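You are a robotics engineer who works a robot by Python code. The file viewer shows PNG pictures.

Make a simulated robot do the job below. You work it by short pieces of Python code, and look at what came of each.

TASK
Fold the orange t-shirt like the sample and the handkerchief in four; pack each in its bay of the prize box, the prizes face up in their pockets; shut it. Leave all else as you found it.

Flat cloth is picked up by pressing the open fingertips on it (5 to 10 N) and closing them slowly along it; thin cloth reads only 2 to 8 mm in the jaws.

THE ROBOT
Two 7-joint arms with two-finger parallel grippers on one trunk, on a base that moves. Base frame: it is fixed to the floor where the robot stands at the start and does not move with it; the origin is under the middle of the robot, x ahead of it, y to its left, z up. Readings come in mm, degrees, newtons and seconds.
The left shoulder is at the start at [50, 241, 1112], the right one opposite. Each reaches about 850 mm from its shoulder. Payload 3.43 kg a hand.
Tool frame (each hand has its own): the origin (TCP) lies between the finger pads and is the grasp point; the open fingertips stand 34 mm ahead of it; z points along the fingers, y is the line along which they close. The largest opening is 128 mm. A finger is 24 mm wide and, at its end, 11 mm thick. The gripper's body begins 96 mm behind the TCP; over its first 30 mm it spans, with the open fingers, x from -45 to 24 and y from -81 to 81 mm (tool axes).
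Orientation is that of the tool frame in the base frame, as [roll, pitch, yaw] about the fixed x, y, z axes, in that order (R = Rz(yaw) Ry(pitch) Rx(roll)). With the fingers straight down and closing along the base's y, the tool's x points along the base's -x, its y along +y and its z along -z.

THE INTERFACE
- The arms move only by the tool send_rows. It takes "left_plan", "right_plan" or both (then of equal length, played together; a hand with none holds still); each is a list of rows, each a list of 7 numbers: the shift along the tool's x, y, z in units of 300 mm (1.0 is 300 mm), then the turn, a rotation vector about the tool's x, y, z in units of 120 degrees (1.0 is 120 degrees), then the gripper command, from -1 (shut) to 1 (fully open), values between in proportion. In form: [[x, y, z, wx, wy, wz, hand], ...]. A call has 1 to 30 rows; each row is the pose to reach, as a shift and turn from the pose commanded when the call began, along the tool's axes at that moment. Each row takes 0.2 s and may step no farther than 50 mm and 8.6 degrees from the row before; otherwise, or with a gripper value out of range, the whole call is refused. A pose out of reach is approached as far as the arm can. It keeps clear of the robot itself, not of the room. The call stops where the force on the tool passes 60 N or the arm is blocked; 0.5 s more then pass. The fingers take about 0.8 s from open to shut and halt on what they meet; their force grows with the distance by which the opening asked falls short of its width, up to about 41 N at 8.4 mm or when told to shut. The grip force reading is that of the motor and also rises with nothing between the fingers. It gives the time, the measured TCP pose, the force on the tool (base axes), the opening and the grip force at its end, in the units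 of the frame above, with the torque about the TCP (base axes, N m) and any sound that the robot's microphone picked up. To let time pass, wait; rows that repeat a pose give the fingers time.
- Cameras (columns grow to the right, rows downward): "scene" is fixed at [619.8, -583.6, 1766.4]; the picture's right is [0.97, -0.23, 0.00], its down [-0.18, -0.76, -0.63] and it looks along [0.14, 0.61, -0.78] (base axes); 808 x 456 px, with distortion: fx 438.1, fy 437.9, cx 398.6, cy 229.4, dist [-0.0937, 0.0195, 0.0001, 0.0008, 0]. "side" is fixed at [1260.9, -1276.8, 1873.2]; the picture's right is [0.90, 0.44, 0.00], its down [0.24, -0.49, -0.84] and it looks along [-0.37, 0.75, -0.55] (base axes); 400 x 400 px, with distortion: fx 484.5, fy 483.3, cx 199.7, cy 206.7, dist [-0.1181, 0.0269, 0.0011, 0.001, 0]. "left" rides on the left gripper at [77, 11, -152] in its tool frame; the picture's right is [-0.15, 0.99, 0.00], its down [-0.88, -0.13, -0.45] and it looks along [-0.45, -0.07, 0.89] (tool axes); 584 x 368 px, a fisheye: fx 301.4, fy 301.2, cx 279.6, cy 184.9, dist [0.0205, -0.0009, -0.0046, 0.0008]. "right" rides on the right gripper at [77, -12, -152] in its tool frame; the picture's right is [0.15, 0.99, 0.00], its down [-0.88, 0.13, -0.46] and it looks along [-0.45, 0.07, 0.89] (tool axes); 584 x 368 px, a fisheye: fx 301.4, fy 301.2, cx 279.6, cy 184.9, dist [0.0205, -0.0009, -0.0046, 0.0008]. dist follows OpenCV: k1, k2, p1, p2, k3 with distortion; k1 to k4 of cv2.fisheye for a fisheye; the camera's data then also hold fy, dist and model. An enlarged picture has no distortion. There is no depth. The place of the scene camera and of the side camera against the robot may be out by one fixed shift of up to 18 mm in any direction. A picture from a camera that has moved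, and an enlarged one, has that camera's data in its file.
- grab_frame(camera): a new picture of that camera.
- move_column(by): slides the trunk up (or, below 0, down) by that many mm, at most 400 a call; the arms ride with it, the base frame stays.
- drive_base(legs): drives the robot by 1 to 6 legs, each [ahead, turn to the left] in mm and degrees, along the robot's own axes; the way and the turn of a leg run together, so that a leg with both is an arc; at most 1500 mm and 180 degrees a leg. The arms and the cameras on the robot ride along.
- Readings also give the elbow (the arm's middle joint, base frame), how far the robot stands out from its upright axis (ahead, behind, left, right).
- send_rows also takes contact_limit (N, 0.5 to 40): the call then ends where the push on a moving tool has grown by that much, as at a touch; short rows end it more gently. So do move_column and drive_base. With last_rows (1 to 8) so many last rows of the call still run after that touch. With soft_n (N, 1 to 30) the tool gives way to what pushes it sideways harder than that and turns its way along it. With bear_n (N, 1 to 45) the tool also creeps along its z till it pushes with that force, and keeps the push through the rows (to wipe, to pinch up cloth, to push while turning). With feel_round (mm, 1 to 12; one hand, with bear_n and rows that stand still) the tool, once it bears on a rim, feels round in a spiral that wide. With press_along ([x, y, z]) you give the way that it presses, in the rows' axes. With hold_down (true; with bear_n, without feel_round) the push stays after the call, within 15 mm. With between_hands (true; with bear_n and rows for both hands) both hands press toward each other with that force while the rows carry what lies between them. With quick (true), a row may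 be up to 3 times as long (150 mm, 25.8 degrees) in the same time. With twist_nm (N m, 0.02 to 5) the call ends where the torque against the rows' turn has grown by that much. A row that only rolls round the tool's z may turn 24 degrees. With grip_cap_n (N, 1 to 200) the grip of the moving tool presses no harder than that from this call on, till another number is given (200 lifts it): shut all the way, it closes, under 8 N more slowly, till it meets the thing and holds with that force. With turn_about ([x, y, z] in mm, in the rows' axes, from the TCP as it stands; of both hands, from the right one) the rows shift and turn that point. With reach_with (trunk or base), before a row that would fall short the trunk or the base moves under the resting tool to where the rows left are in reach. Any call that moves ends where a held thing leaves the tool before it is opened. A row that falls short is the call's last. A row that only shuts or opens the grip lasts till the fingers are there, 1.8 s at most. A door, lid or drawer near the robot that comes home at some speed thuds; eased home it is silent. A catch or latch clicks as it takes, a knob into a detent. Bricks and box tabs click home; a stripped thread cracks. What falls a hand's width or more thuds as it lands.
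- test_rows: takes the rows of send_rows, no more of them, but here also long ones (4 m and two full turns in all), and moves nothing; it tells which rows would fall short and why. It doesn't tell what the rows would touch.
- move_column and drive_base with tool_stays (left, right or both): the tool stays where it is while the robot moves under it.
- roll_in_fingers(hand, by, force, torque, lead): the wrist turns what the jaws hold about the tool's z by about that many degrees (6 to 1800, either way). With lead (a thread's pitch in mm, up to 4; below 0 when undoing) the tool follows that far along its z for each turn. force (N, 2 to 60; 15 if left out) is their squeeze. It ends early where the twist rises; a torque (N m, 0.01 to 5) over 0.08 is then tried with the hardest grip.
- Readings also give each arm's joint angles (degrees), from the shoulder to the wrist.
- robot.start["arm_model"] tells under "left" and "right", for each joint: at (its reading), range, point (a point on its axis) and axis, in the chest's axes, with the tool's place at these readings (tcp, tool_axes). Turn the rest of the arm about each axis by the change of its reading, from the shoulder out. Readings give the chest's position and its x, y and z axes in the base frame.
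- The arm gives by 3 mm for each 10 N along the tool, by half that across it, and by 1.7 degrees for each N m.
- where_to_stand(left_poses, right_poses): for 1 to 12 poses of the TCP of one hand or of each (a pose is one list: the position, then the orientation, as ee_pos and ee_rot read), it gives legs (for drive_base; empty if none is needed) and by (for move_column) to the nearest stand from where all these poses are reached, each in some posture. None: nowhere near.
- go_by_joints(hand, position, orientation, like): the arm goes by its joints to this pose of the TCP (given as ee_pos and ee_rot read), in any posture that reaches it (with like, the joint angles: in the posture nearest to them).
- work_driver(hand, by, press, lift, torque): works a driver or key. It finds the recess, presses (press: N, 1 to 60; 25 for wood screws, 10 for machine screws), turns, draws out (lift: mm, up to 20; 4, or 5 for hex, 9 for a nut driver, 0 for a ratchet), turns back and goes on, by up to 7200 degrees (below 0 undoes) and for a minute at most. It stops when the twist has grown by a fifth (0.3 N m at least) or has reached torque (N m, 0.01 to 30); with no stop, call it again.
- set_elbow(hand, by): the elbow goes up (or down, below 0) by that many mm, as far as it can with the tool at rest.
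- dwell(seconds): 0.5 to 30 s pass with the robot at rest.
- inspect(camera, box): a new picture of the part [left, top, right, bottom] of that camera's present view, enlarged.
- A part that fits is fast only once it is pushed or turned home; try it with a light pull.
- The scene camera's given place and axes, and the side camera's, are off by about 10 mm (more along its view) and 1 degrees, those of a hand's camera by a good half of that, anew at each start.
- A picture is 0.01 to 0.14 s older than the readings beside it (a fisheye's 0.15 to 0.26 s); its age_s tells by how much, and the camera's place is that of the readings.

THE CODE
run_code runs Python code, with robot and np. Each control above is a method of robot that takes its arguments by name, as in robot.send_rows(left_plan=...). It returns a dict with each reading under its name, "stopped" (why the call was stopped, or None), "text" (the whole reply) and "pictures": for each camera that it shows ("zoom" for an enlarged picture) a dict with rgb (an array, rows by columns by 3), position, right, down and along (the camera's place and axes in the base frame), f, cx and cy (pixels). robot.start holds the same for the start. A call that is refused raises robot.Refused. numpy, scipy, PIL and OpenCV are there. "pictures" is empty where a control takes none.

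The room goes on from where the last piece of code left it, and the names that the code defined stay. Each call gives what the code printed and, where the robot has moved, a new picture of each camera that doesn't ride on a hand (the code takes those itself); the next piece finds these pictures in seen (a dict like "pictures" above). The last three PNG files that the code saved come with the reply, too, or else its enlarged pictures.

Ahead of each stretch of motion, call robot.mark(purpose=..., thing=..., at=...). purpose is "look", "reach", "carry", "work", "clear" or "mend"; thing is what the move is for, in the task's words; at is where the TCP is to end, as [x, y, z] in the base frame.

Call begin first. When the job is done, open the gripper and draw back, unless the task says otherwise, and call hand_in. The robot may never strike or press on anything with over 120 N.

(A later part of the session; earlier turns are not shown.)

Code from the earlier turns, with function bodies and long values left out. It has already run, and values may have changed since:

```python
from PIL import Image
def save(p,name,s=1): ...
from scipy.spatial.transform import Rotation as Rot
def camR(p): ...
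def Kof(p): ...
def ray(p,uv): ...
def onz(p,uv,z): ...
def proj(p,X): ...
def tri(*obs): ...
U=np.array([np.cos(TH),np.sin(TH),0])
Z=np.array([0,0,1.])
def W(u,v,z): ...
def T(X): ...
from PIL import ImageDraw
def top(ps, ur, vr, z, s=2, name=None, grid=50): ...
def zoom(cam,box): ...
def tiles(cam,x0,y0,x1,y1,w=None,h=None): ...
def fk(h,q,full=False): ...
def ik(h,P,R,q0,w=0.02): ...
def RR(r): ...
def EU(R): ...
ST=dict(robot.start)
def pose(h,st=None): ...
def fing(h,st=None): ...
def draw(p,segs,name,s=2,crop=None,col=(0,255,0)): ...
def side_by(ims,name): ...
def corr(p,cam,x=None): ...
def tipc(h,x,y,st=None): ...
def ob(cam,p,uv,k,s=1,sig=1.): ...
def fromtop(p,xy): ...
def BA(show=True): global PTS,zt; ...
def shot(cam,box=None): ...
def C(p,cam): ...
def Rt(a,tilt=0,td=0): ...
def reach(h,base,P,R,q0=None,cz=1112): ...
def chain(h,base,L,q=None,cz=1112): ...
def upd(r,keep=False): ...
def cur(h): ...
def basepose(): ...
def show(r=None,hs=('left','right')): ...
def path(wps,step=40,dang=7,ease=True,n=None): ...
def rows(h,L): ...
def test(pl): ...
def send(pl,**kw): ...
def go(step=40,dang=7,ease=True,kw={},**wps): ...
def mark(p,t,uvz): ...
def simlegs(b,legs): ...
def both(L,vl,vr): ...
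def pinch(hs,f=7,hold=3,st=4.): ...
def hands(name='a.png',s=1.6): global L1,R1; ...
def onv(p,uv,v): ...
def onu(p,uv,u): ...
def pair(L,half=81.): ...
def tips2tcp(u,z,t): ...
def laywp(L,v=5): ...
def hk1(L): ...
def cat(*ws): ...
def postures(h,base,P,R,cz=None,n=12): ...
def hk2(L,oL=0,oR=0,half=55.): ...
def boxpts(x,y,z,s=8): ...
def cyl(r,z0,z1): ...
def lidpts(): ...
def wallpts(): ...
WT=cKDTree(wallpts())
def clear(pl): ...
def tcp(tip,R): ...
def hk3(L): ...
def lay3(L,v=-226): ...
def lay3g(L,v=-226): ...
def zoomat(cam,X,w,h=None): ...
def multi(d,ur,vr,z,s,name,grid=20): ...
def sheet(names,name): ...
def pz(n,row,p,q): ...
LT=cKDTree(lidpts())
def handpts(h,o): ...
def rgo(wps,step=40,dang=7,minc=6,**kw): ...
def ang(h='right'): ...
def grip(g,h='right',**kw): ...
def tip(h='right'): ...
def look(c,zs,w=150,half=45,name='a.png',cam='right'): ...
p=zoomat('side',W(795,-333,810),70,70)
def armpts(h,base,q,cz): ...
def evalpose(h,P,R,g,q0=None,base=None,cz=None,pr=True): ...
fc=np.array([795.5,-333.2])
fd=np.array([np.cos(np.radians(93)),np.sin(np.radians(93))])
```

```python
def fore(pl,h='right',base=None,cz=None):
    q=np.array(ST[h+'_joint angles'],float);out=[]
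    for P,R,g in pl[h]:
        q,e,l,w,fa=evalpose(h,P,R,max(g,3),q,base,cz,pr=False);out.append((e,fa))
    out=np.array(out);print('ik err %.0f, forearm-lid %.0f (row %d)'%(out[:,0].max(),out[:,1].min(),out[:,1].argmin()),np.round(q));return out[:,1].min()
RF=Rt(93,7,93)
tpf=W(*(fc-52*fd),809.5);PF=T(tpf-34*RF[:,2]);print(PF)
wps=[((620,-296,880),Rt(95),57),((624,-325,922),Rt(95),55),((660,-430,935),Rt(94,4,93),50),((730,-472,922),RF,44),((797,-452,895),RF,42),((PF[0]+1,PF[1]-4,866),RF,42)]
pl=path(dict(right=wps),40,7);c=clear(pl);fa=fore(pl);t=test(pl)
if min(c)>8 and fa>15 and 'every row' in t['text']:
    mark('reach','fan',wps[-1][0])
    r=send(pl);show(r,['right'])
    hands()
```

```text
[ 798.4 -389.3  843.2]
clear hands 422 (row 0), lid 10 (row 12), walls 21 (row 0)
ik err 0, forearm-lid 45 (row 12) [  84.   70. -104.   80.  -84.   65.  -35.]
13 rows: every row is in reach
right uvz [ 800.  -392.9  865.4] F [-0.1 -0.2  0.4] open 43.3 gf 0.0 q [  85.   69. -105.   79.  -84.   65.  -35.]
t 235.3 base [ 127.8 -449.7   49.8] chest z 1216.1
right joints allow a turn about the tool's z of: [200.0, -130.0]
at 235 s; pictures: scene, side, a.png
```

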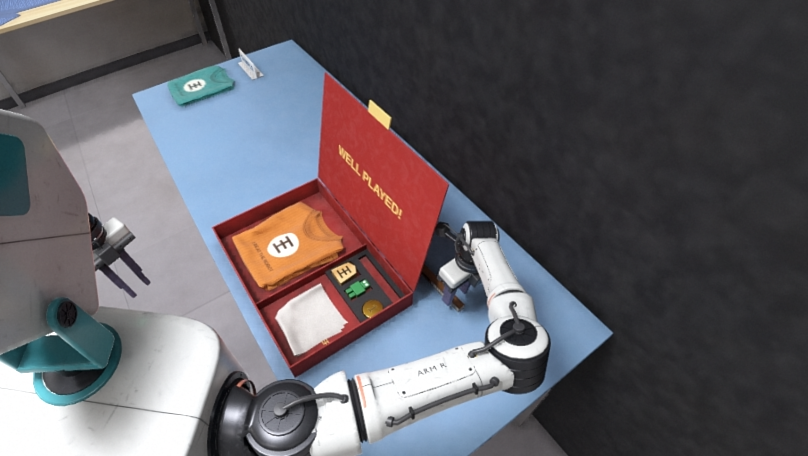

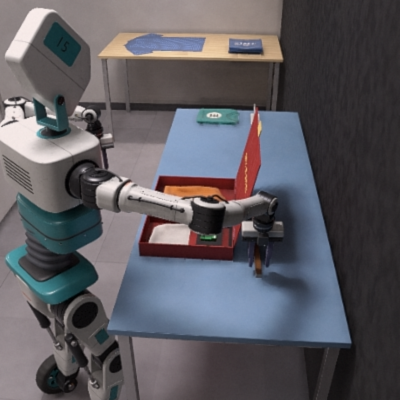

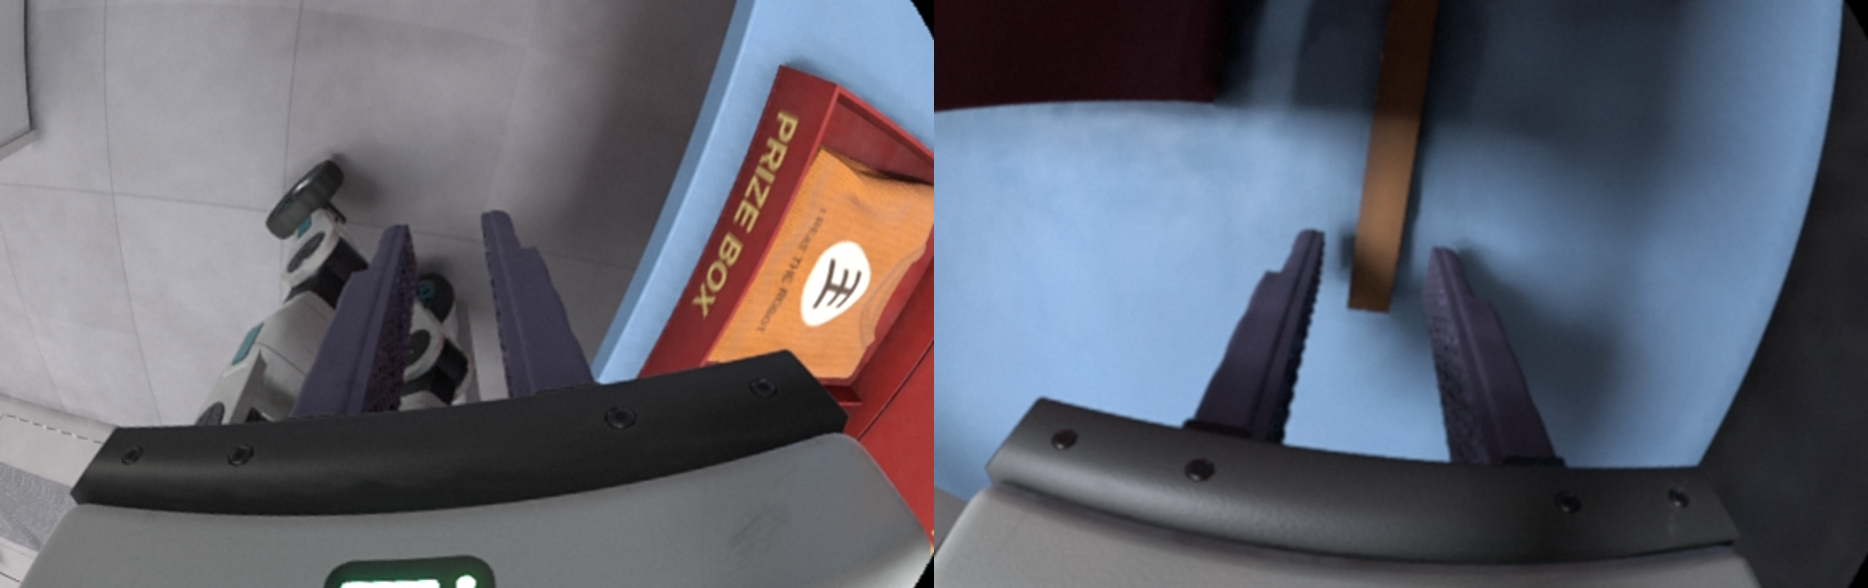

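```python
p=shot('right');p['rgb']=(255*(p['rgb']/255.)**.6).astype(np.uint8)
top(p,(760,840),(-440,-270),816.5,9,'a.png',10)
p=zoomat('scene',W(610,-235,815),110,110);save(p,'b.png',1)
print(tip('right'))
```

```text
[ 799.7 -388.9  831.6]
at 235 s; pictures: a.png, b.png
```

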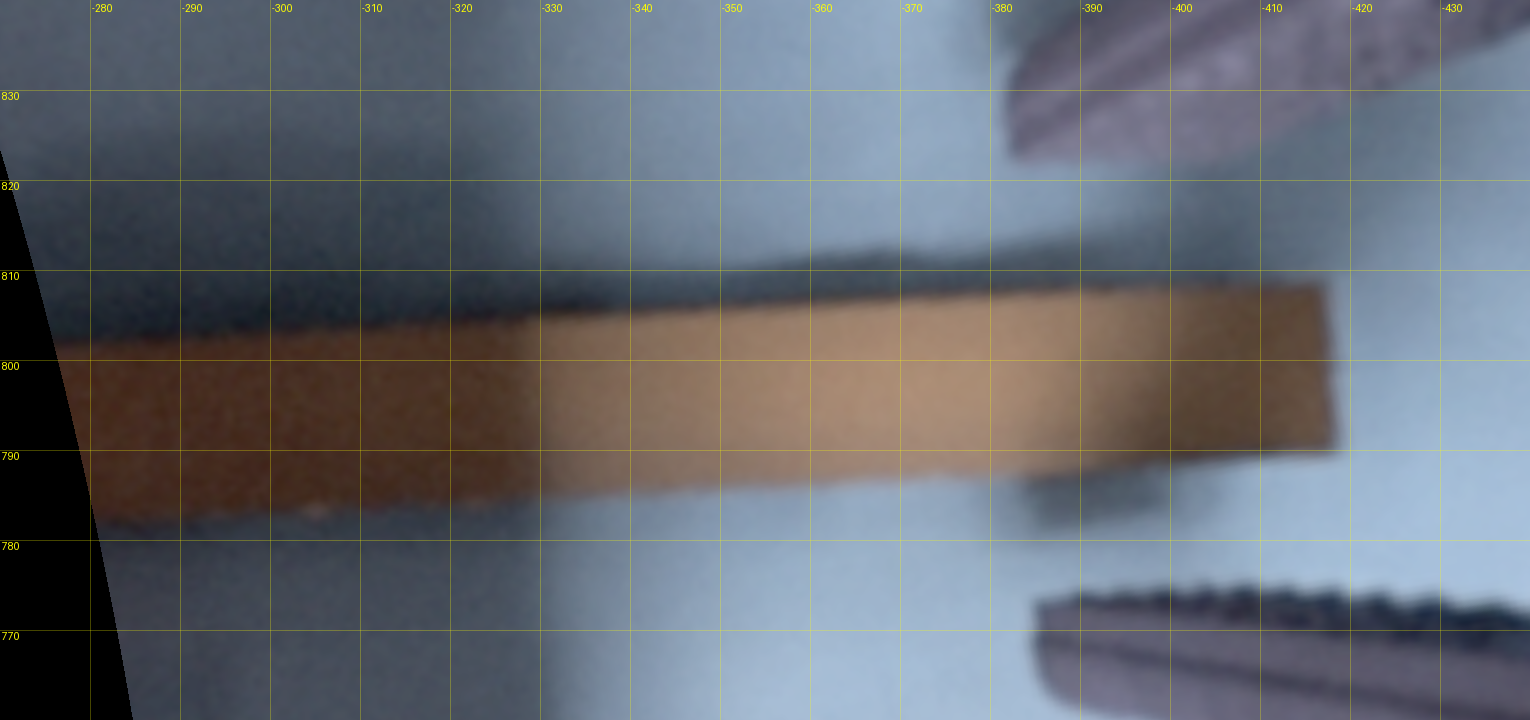

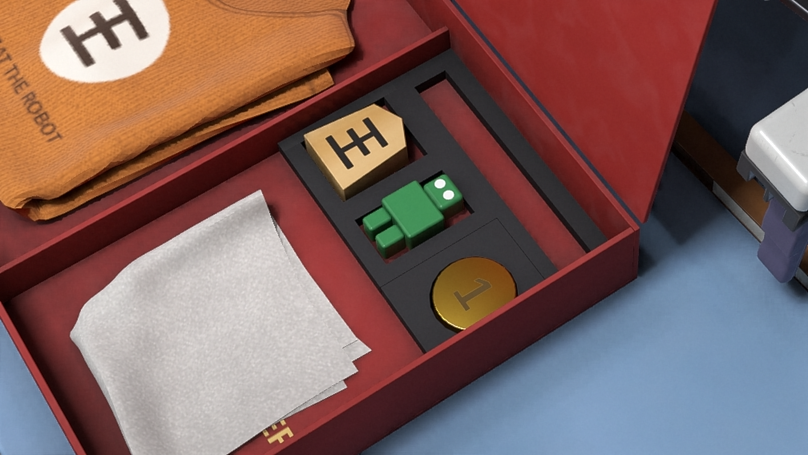

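```python
PF=np.array([799.8,-389.3,843.0])
mark('reach','fan',PF)
r=rgo([(tuple(PF),RF,36)],step=5,minc=6,contact_limit=6)
if r and not r['stopped']:
    grip(0,grip_cap_n=15)
p=shot('right');p['rgb']=(255*(p['rgb']/255.)**.6).astype(np.uint8)
top(p,(760,840),(-440,-270),816.5,9,'a.png',10)
p=zoomat('side',W(795,-375,820),45,45);save(p,'b.png',2)
```

```text
clear hands 638 (row 6), lid 11 (row 0), walls 67 (row 5)
7 rows: every row is in reach
right uvz [ 799.8 -389.1  842.3] F [0.4 0.2 0.6] open 37.3 gf 0.1 q [  82.   67. -106.   77.  -83.   62.  -36.]
t 237.1 base [ 127.8 -449.7   49.8] chest z 1216.1
right joints allow a turn about the tool's z of: [210.0, -130.0]
right uvz [ 799.7 -389.2  843.1] F [0.2 0.3 0.8] open 19.2 gf 12.4 q [  82.   67. -106.   77.  -83.   62.  -36.]
t 239.2 base [ 127.8 -449.7   49.8] chest z 1216.1
right joints allow a turn about the tool's z of: [210.0, -130.0]
at 239 s; pictures: scene, side, a.png, b.png
```

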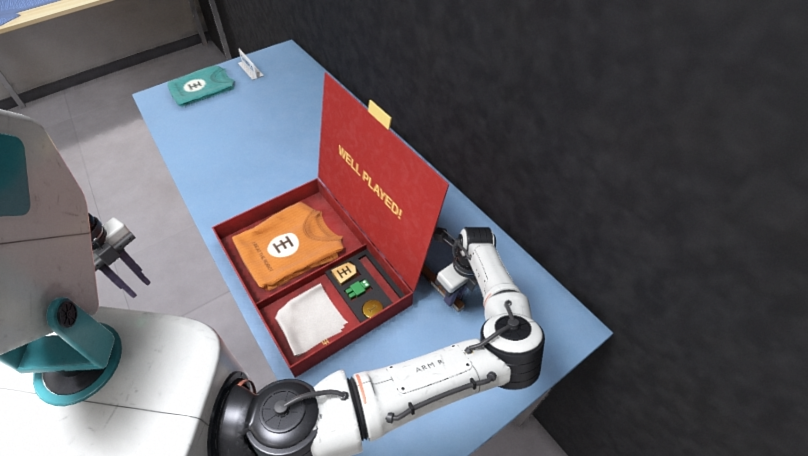

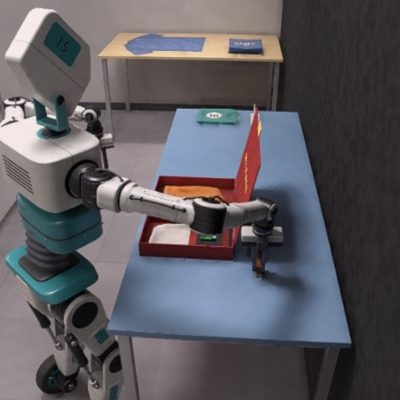

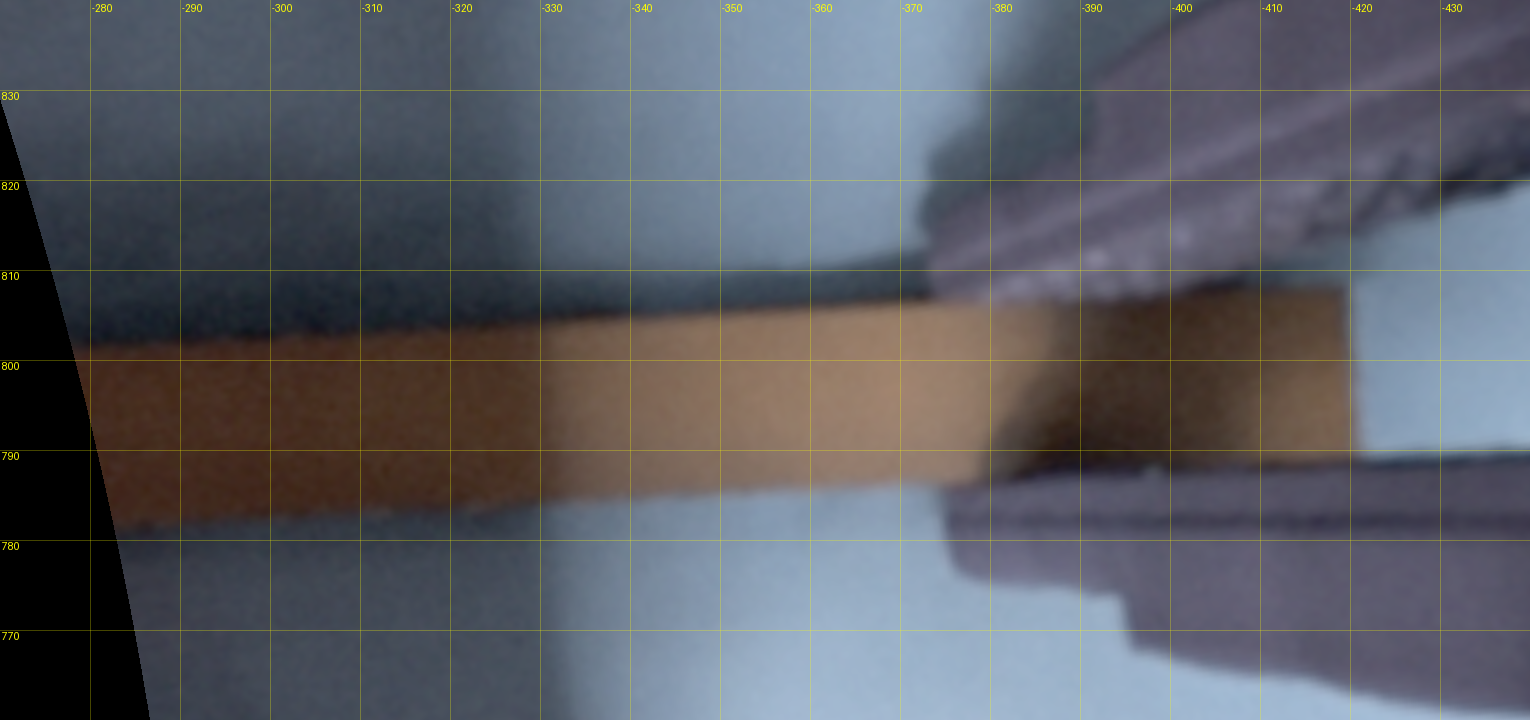

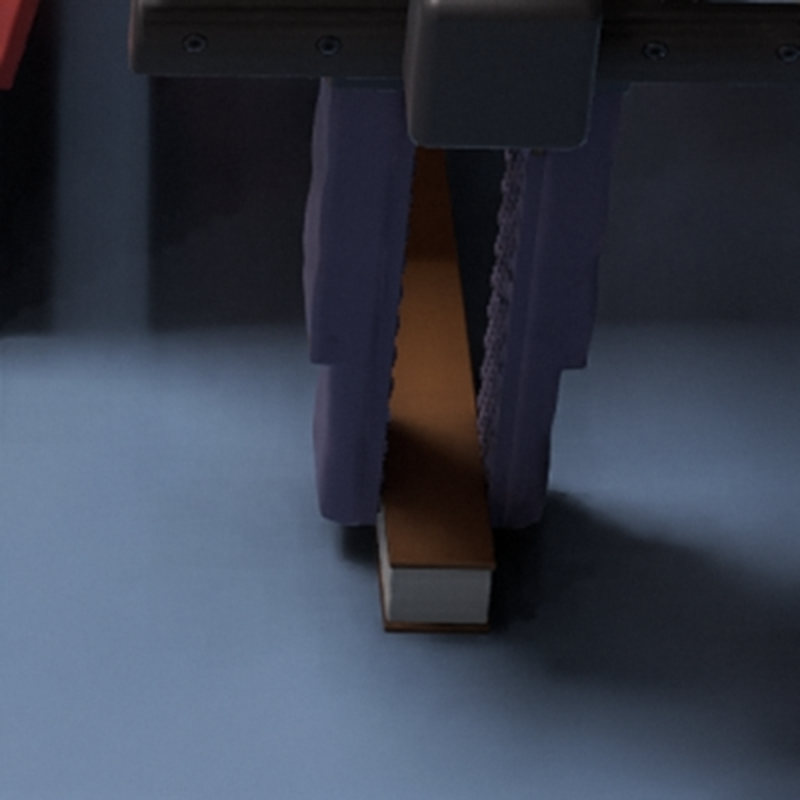

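```python
P0,R0=pose('right')
# fan corners in the tool frame (as seen by the hand camera)
e0=np.array([798.6,-420.3]);fn=np.array([-fd[1],fd[0]])
FAN=np.array([W(*(e0+s*fd+t*fn),z) for z in (816.5,800) for s,t in ((0,-10),(0,10),(170,10),(170,-10))])
FANT=(FAN-P0)@R0;print(FANT)
def fanat(P,R): return np.array([T(P+R@x) for x in FANT])
def fanclear(pl):
    pts=np.vstack([np.linspace(FANT[i],FANT[j],35) for i,j in ((0,3),(1,2),(4,7),(5,6))]);l=[];w=[]
    for P,R,g in pl['right']:
        X=pts@R.T+P;l.append(LT.query(X)[0].min());w.append(WT.query(X)[0].min())
    print('fan-lid %.0f fan-walls %.0f'%(min(l),min(w)),np.argmin(l),np.argmin(w));return min(l),min(w)
wps=[((800.3,-393,855),RF,0),((803,-435,878),RF,0),((795,-495,910),RF,0)]
pl=path(dict(right=wps),30,7);c=clear(pl);fa=fore(pl);fl=fanclear(pl);t=test(pl)
if min(c)>8 and fa>15 and min(fl)>10 and 'every row' in t['text']:
    mark('carry','fan',wps[-1][0])
    r=send(pl);show(r,['right'])
    F=fanat(*pose('right'));print(F)
    p=zoomat('scene',W(*F.mean(0)),90,90);save(p,'b.png',1)
    p=shot('right');p['rgb']=(255*(p['rgb']/255.)**.6).astype(np.uint8)
    top(p,(750,830),(-550,-380),F[0,2],9,'a.png',10)
```

```text
[[-34.    7.3  22.7]
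 [-34.  -12.7  22.7]
 [134.8 -12.7  42.9]
 [134.8   7.3  42.9]
 [-35.9   7.3  39.1]
 [-35.9 -12.7  39.1]
 [132.9 -12.7  59.3]
 [132.9   7.3  59.3]]
clear hands 639 (row 0), lid 13 (row 1), walls 82 (row 0)
ik err 0, forearm-lid 45 (row 0) [  89.   88. -102.   90.  -85.   72.  -42.]
fan-lid 60 fan-walls 68 6 5
7 rows: every row is in reach
right uvz [ 795.2 -495.1  910.5] F [-0.7  0.9 -1.3] open 19.2 gf 11.9 q [  88.   87. -101.   90.  -85.   72.  -42.]
t 241.1 base [ 127.8 -449.7   49.8] chest z 1216.1
right joints allow a turn about the tool's z of: [210.0, -130.0]
[[ 804.1 -525.6  883.8]
 [ 784.1 -526.7  883.8]
 [ 775.2 -356.9  884.1]
 [ 795.2 -355.9  884.1]
 [ 804.1 -525.6  867.3]
 [ 784.1 -526.7  867.3]
 [ 775.2 -356.9  867.6]
 [ 795.2 -355.8  867.6]]
at 241 s; pictures: scene, side, b.png, a.png
```

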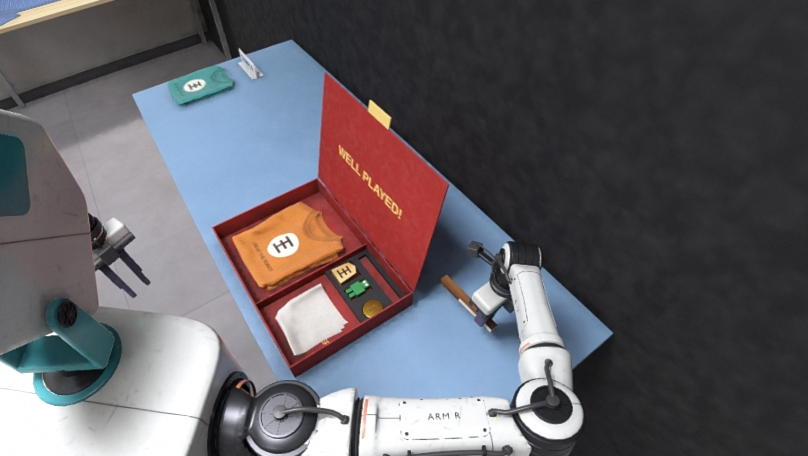

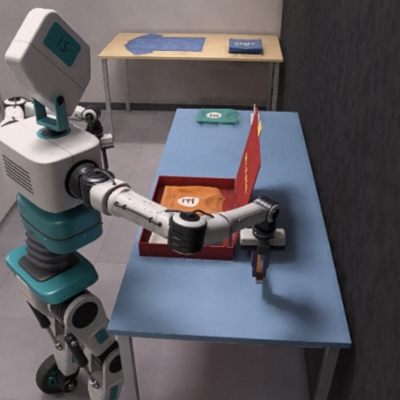

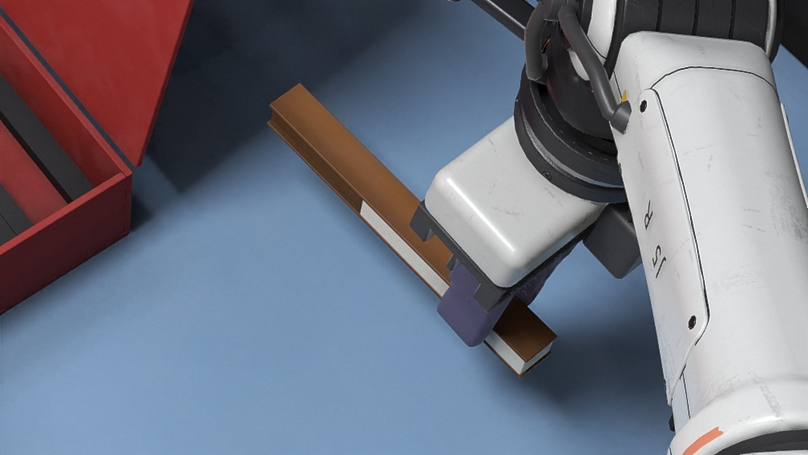

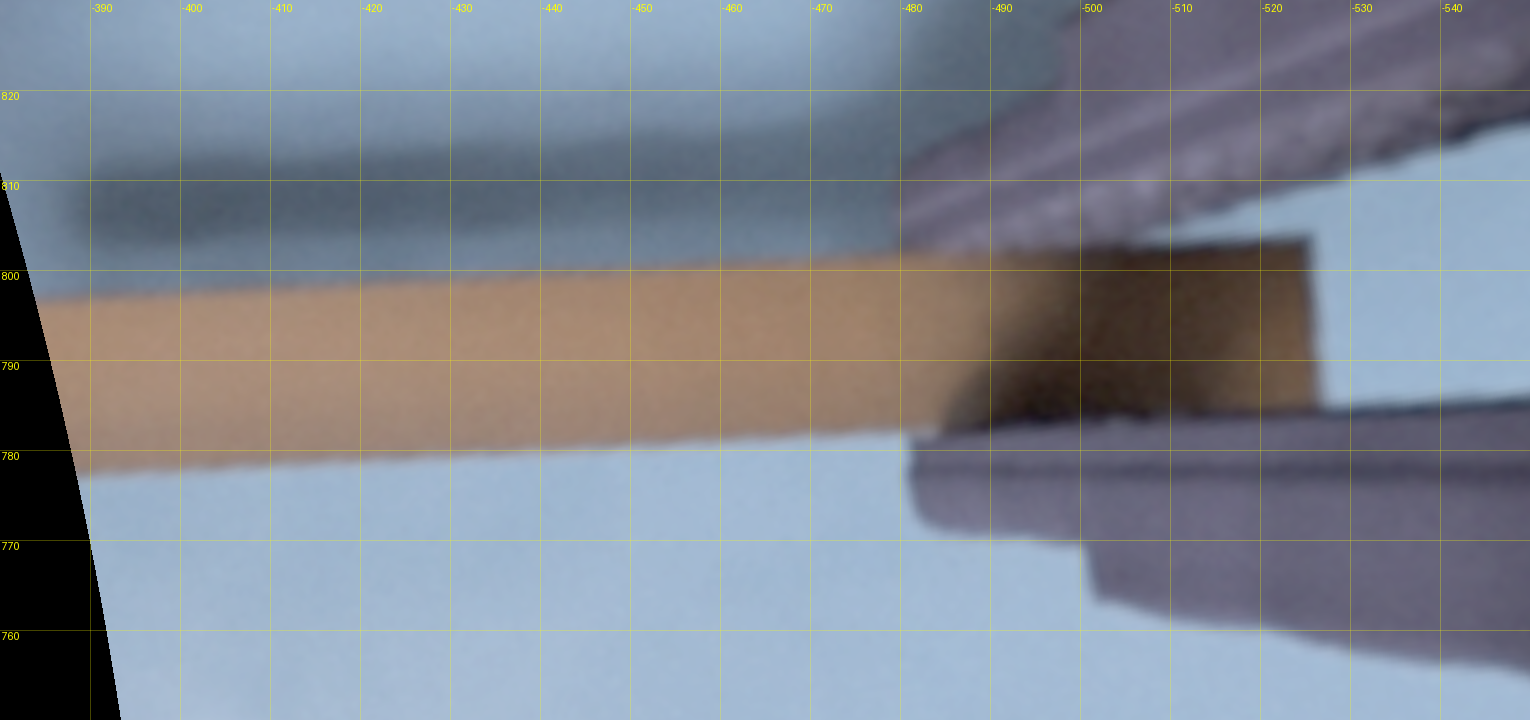

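```python
FANC=FANT.copy();FANC[:,1]+=2.7   # truly centred between the jaws
P,R=pose('right')
p=zoomat('scene',W(*F.mean(0)),70,70)
I=Image.fromarray(p['rgb']).resize((p['rgb'].shape[1]*2,p['rgb'].shape[0]*2),Image.LANCZOS);d=ImageDraw.Draw(I)
for x in FANC:
    c=np.ravel(proj(p,P+R@x))*2;d.ellipse([c[0]-3,c[1]-3,c[0]+3,c[1]+3],outline=(0,255,0))
I.save('a.png')
RP=Rot.from_rotvec(np.cross(-Z,U)*np.radians(10)).as_matrix()@Rt(90,7,90)
cb=FANC[4:].mean(0)
def tcp_for(c,R): return T(W(*c)-R@cb)
PH=tcp_for((681.7,-233,828),RP);print(PH, tcp_for((681.7,-233,810),RP))
wps=[((735,-503,925),Rt(92,7,92),0),((672,-470,930),RP,0),((660,-370,925),RP,0),((666,PH[1]-8,903),RP,0),(tuple(PH),RP,0)]
pl=path(dict(right=wps),36,7);c=clear(pl);fa=fore(pl);fl=fanclear(pl);t=test(pl)
for P,R,g in pl['right']:
    X=handpts('right',19.5);Y=X@R.T+P;l=LT.query(Y)[0];w=WT.query(Y)[0];print(T(P),round(l.min()),X[l.argmin()],round(w.min()),X[w.argmin()])
```

```text
[ 674.3 -287.1  870.3] [ 674.3 -287.1  852.3]
clear hands 452 (row 10), lid 14 (row 11), walls 13 (row 11)
ik err 0, forearm-lid 79 (row 11) [  82.   60. -102.  106. -111.   68.   11.]
fan-lid 16 fan-walls 7 3 9
12 rows: every row is in reach
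[ 783.4 -499.4  913.6] 85 [  97.   -15.4 -148. ] 158 [ 12.  -20.8  34. ]
[ 760.4 -505.3  920. ] 90 [  97.    5. -148.] 158 [ 12.  -20.8  34. ]
[ 728.7 -500.4  925.8] 91 [  97.    5. -148.] 152 [ 12.  -13.4  34. ]
[ 694.8 -484.   928.9] 103 [  97.    5. -148.] 136 [ 12.  -20.8  34. ]
[ 669.3 -467.5  930. ] 117 [12.  20.8 34. ] 120 [ 12.  -20.8  34. ]
[ 659.9 -438.5  929.1] 92 [12.  20.8 34. ] 92 [ 12.  -20.8  34. ]
[ 659.2 -398.3  927.1] 57 [12.  20.8 34. ] 55 [ 12.  -20.8  34. ]
[ 660.1 -361.1  924. ] 34 [12.  20.8 34. ] 30 [ 12.  -20.8  34. ]
[ 661.9 -322.3  916.4] 29 [-12.   20.8  34. ] 19 [-12.  -20.8  34. ]
[ 666.  -295.1  903. ] 22 [-12.   20.8  34. ] 18 [-12.   20.8  34. ]
[ 671.1 -288.2  883.5] 16 [-2.4 20.8 29.1] 9 [-12.   20.8  34. ]
[ 674.3 -287.1  870.3] 13 [-13.   27.8   0. ] 6 [ 2.4 20.8 34. ]
at 241 s; pictures: scene, side, a.png
```

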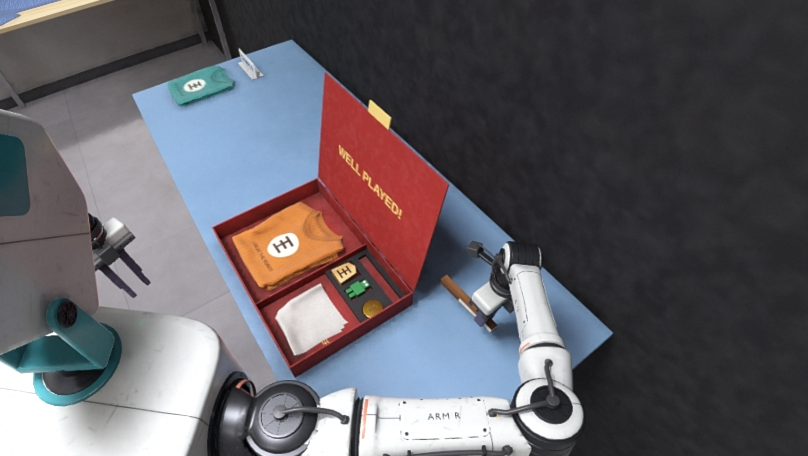

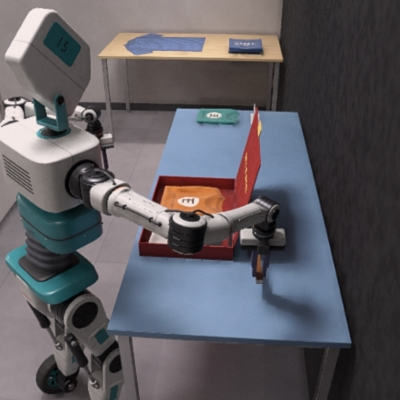

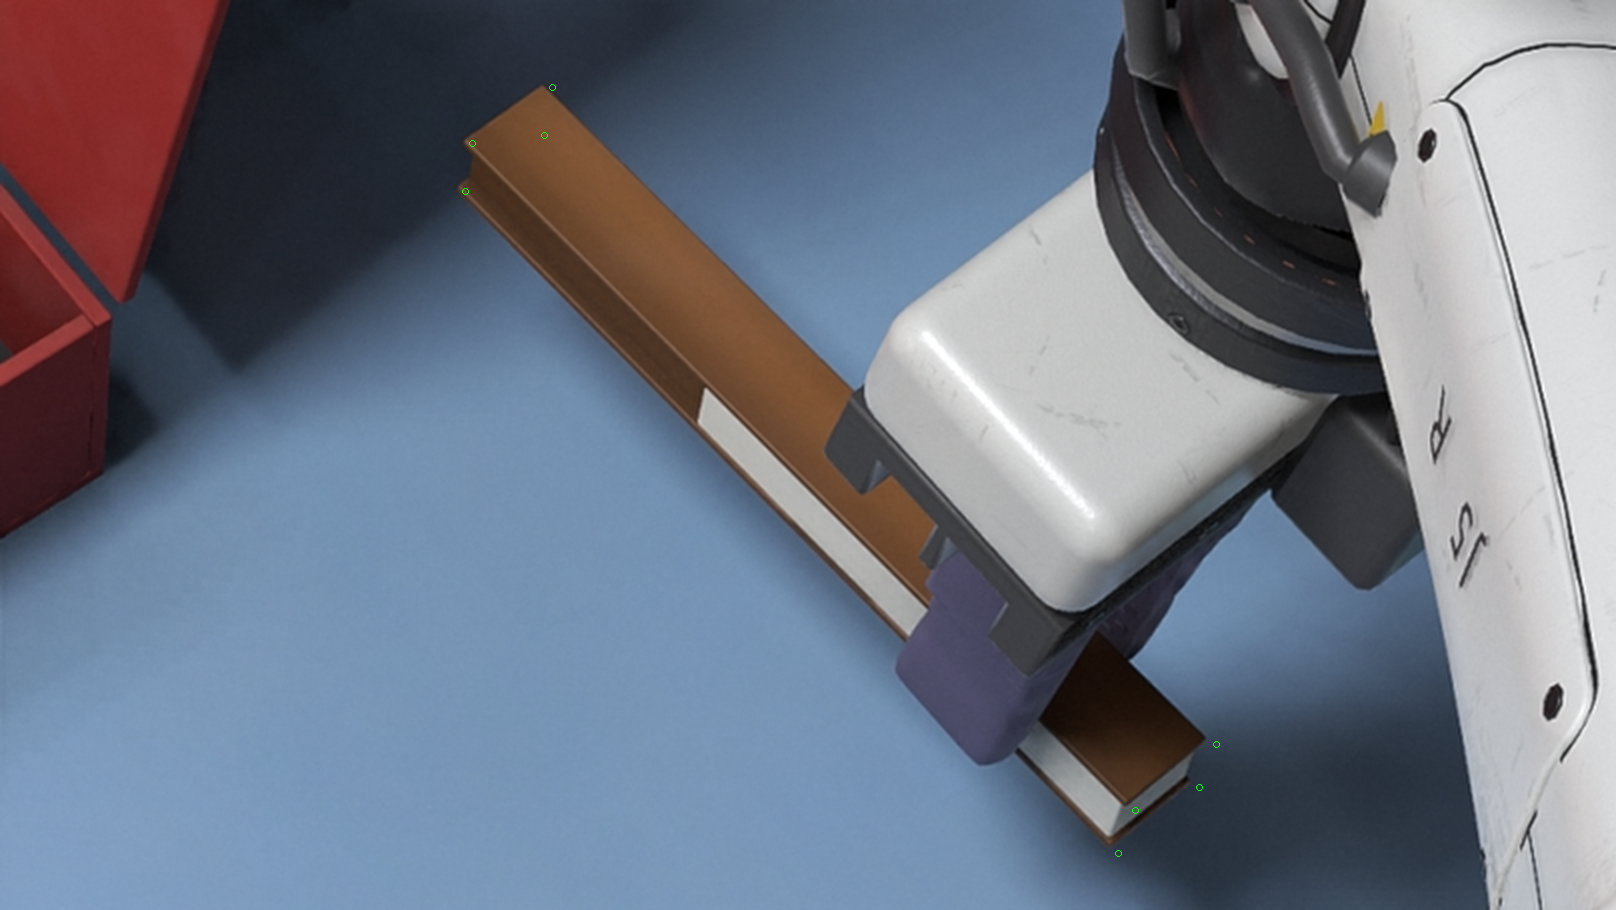

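```python
PH=np.array([674.0,-286.0,870.0])
wps=[((735,-503,925),Rt(92,7,92),0),((672,-470,932),RP,0),((660,-370,930),RP,0),((666,-293,910),RP,0),(tuple(PH),RP,0)]
pl=path(dict(right=wps),34,7);c=clear(pl);fl=fanclear(pl);t=test(pl)
if min(c)>8 and min(fl)>8 and 'every row' in t['text']:
    mark('carry','fan',PH)
    r=send(pl);show(r,['right'])
    F=fanat(*pose('right'));print(F)
    p=shot('right');p['rgb']=(255*(p['rgb']/255.)**.6).astype(np.uint8)
    top(p,(650,715),(-340,-170),813.5,9,'a.png',10)
    p=zoomat('side',W(690,-250,880),80,80);save(p,'b.png',2)
    p=zoomat('scene',W(681,-233,815),80,80);save(p,'c.png',2)
```

```text
clear hands 451 (row 11), lid 14 (row 12), walls 14 (row 12)
fan-lid 14 fan-walls 12 3 10
13 rows: every row is in reach
right uvz [ 673.4 -286.6  869. ] F [-1.1 -0.2 -1.2] open 19.2 gf 11.6 q [  84.   59. -104.  105. -110.   67.   11.]
t 244.3 base [ 127.8 -449.7   49.8] chest z 1215.7
right joints allow a turn about the tool's z of: [160.0, -180.0]
[[ 685.4 -317.4  844. ]
 [ 665.7 -317.5  840.5]
 [ 664.8 -147.5  841.1]
 [ 684.5 -147.4  844.6]
 [ 688.3 -317.4  827.7]
 [ 668.6 -317.4  824.2]
 [ 667.6 -147.4  824.8]
 [ 687.3 -147.4  828.3]]
at 244 s; pictures: scene, side, a.png, b.png, c.png
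```

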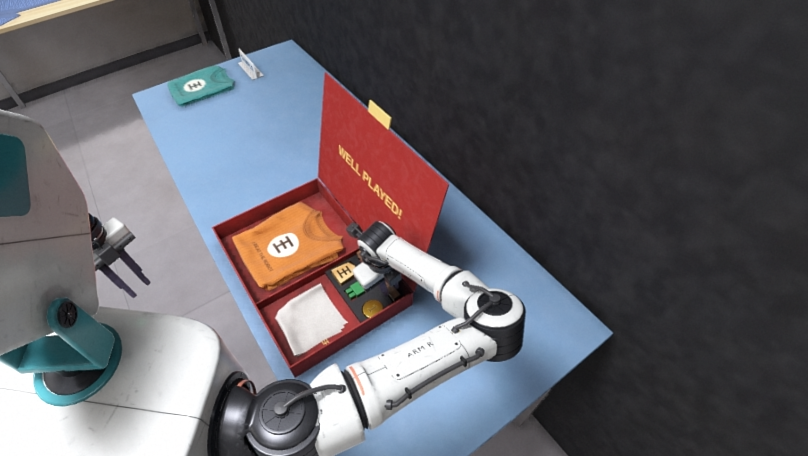

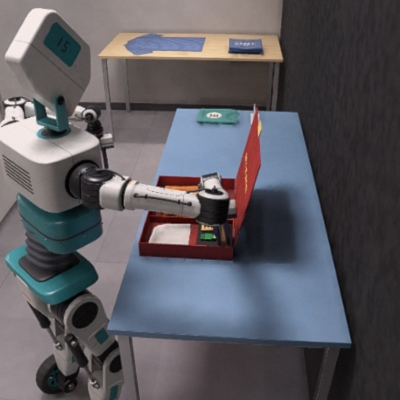

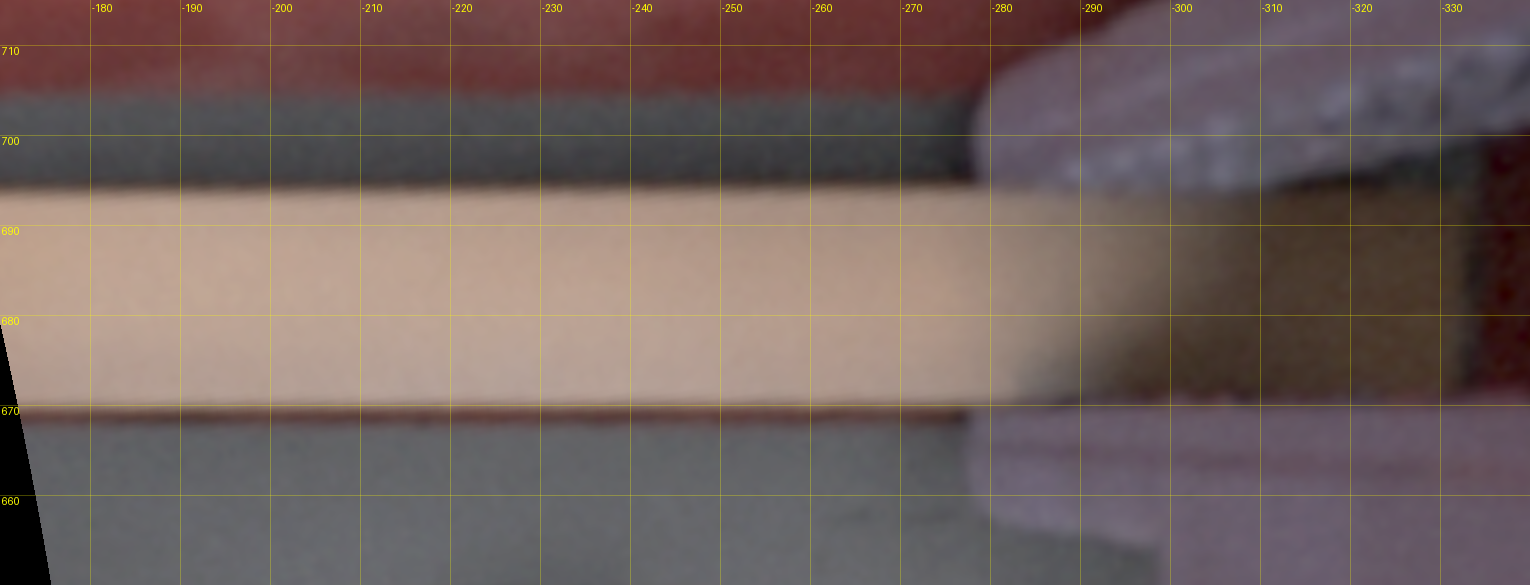

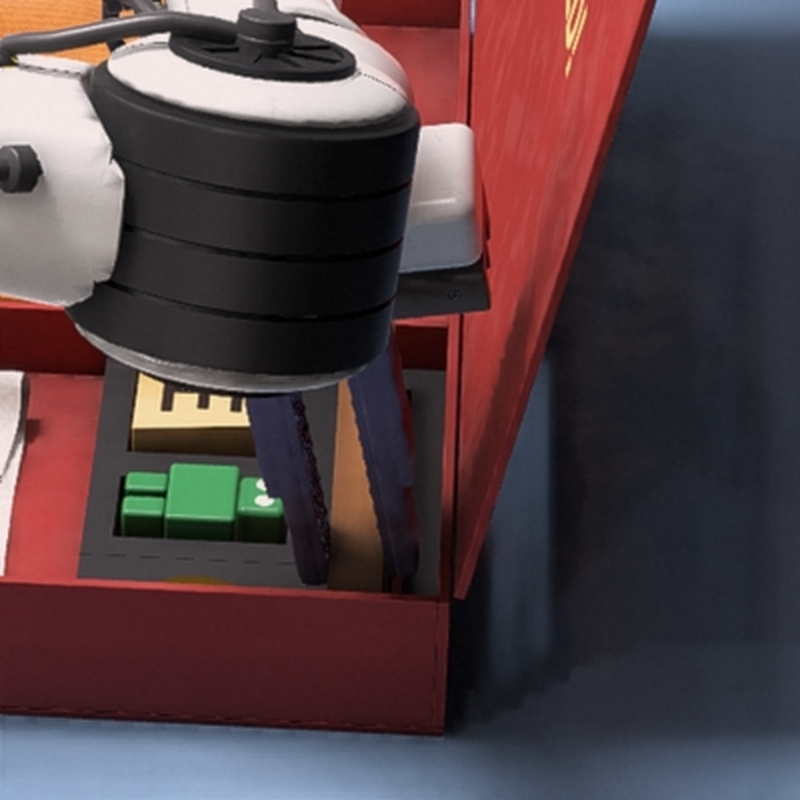

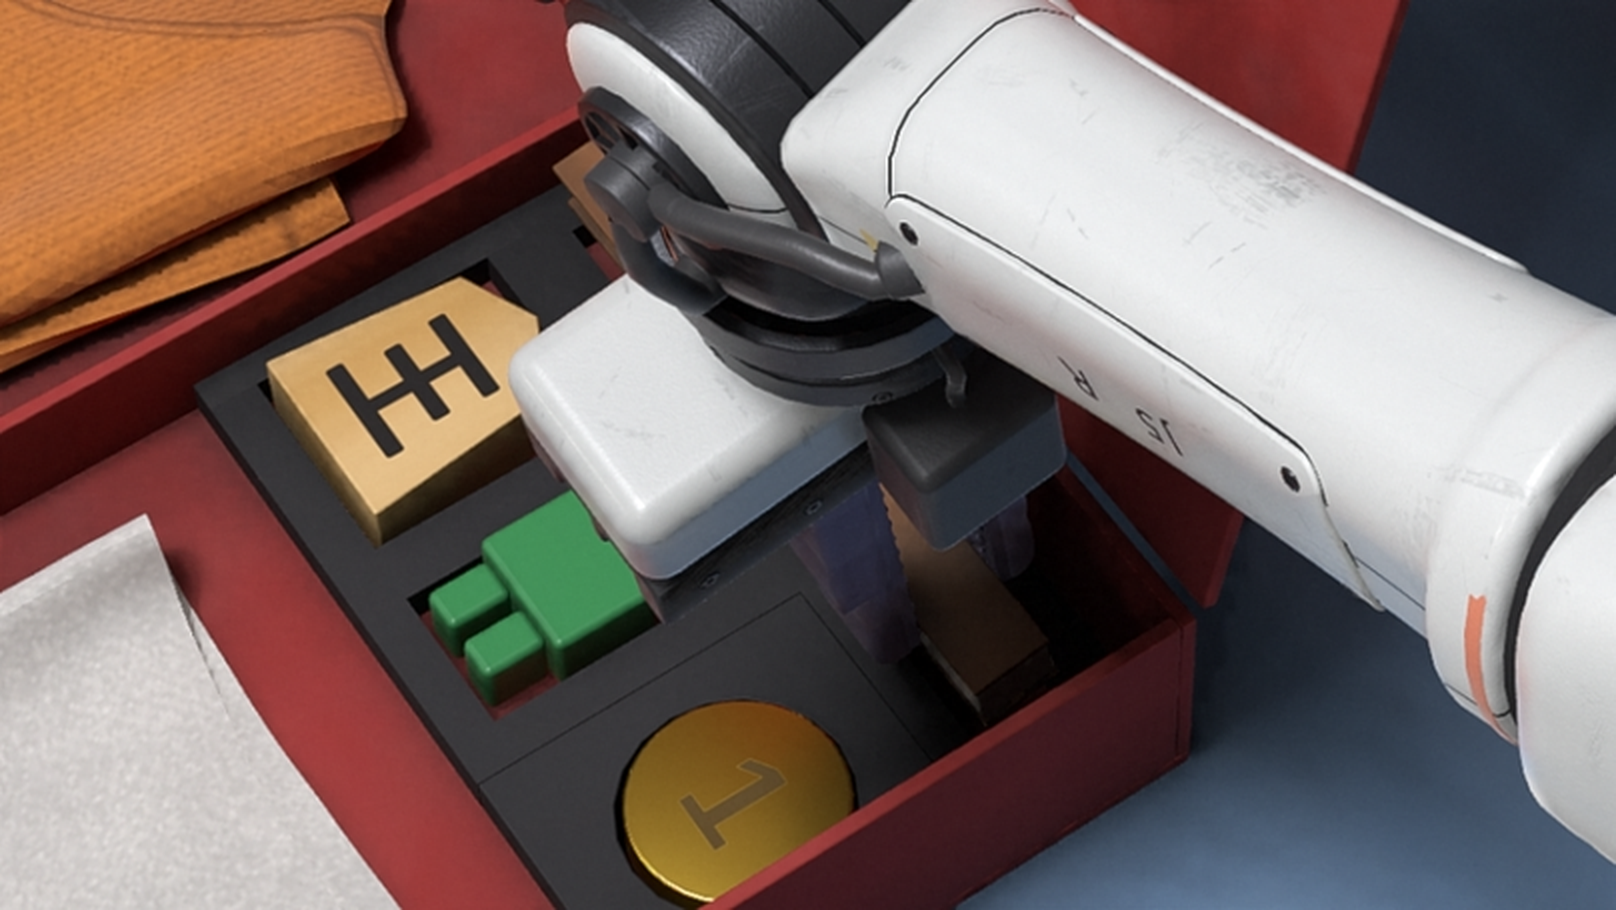

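```python
ps=p
def bz(px,z): return T(onz(ps,(np.array(px)+.5)/2-.5,z))
print('slot far corner',bz((571,233),813.5))
print('fan far bottom',bz((568,201),824.8),'top',bz((553,168),841.1))
print('fan near top',bz((976,693),840.5),bz((1047,640),844),'bottom',bz((986,722),824.2))
p1=zoomat('scene',W(672,-150,820),24,24);p1['rgb']=(255*(p1['rgb']/255.)**.6).astype(np.uint8)
p2=zoomat('scene',W(678,-317,825),30,30);p2['rgb']=(255*(p2['rgb']/255.)**.45).astype(np.uint8)
side_by([Image.fromarray(p1['rgb']),Image.fromarray(p2['rgb'])],'b.png')
p=zoomat('right',W(682,-325,815),110,110);p['rgb']=(255*(p['rgb']/255.)**.45).astype(np.uint8)
top(p,(655,715),(-355,-295),813.5,14,'a.png',5)
```

```text
slot far corner [ 669.3 -146.5  813.5]
fan far bottom [ 670.  -145.6  824.8] top [ 666.9 -146.2  841.1]
fan near top [ 668.4 -315.2  840.5] [ 687.1 -315.   844. ] bottom [ 671.3 -314.6  824.2]
at 244 s; pictures: b.png, a.png
```

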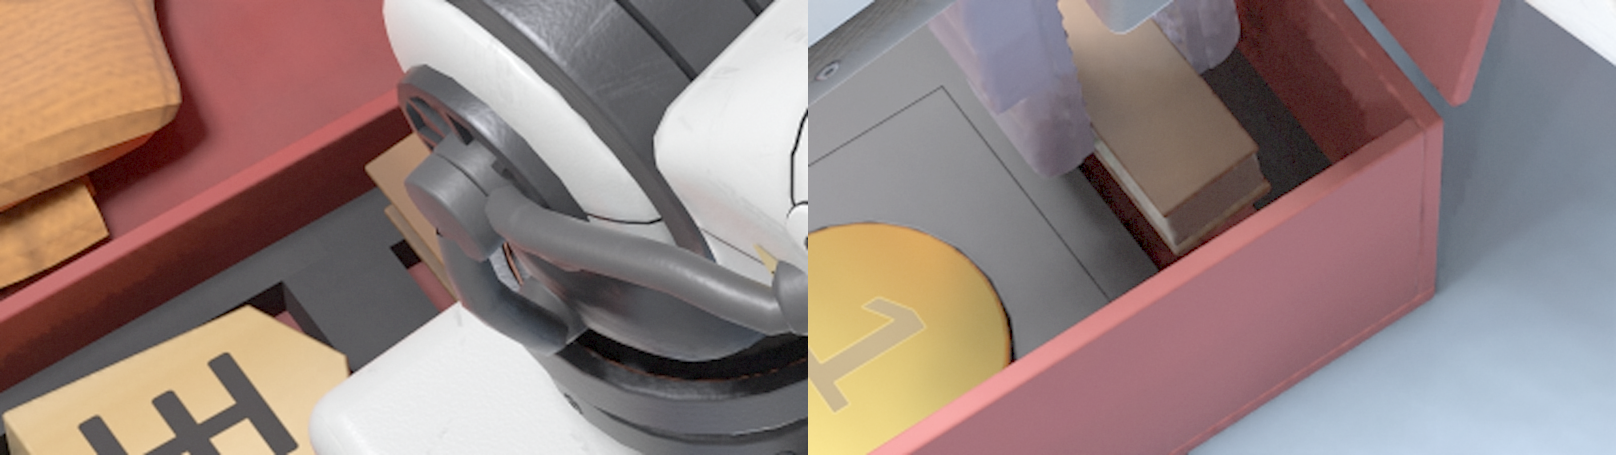

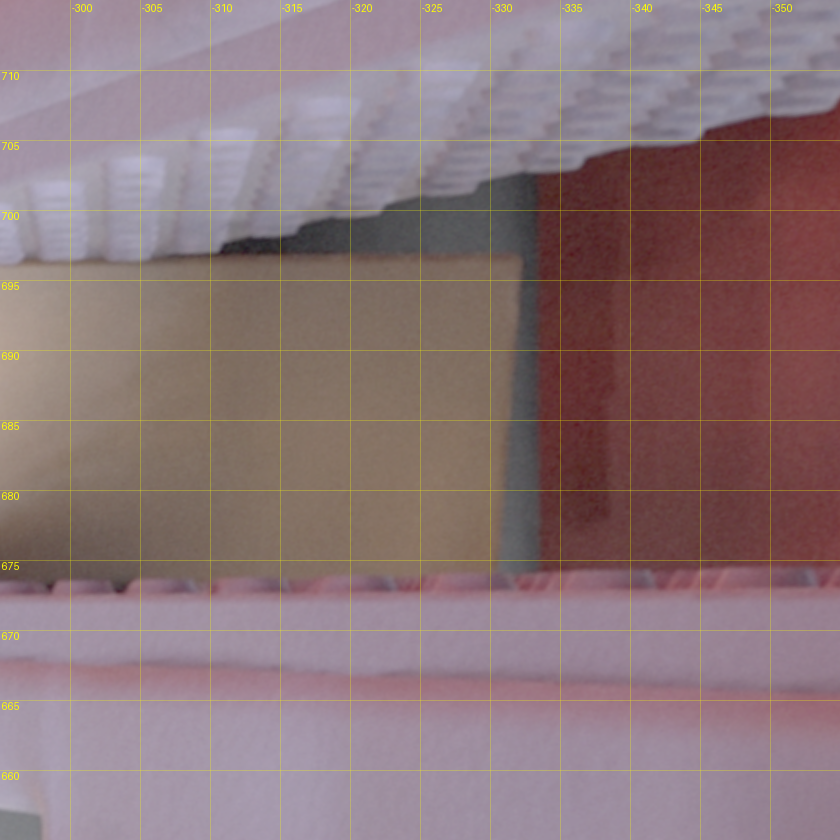

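```python
RP2=Rot.from_rotvec(Z*np.radians(-.25)).as_matrix()@RP
mark('carry','fan',(675.1,-289.2,852.6))
pl=path(dict(right=[((675.1,-289.2,863),RP2,0),((675.1,-289.2,852.6),RP2,0)]),4,7);clear(pl)
r=send(pl,contact_limit=5);show(r,['right'])
F=fanat(*pose('right'));print(F)
p=C(shot('right'),'right');p['rgb']=(255*(p['rgb']/255.)**.6).astype(np.uint8)
top(p,(650,715),(-340,-170),813.5,9,'a.png',10)
p1=zoomat('scene',W(672,-150,815),24,24);p1['rgb']=(255*(p1['rgb']/255.)**.6).astype(np.uint8)
p2=zoomat('scene',W(678,-317,820),30,30);p2['rgb']=(255*(p2['rgb']/255.)**.45).astype(np.uint8)
side_by([Image.fromarray(p1['rgb']),Image.fromarray(p2['rgb'])],'b.png')
p=zoomat('side',W(690,-250,850),60,60);p['rgb']=(255*(p['rgb']/255.)**.7).astype(np.uint8);save(p,'c.png',2)
```

```text
clear hands 453 (row 0), lid 10 (row 6), walls 11 (row 5)
right uvz [ 675.1 -289.7  852.3] F [-0.2 -0.6 -1.2] open 19.2 gf 12.5 q [  82.   59. -104.  104. -112.   65.   11.]
t 246.1 base [ 127.8 -449.7   49.8] chest z 1215.7
right joints allow a turn about the tool's z of: [160.0, -190.0]
[[ 686.8 -320.6  827.2]
 [ 667.1 -320.5  823.7]
 [ 667.7 -150.5  824.6]
 [ 687.3 -150.6  828.1]
 [ 689.7 -320.5  811. ]
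 [ 670.  -320.5  807.5]
 [ 670.5 -150.5  808.4]
 [ 690.2 -150.5  811.9]]
at 246 s; pictures: scene, side, a.png, b.png, c.png
```

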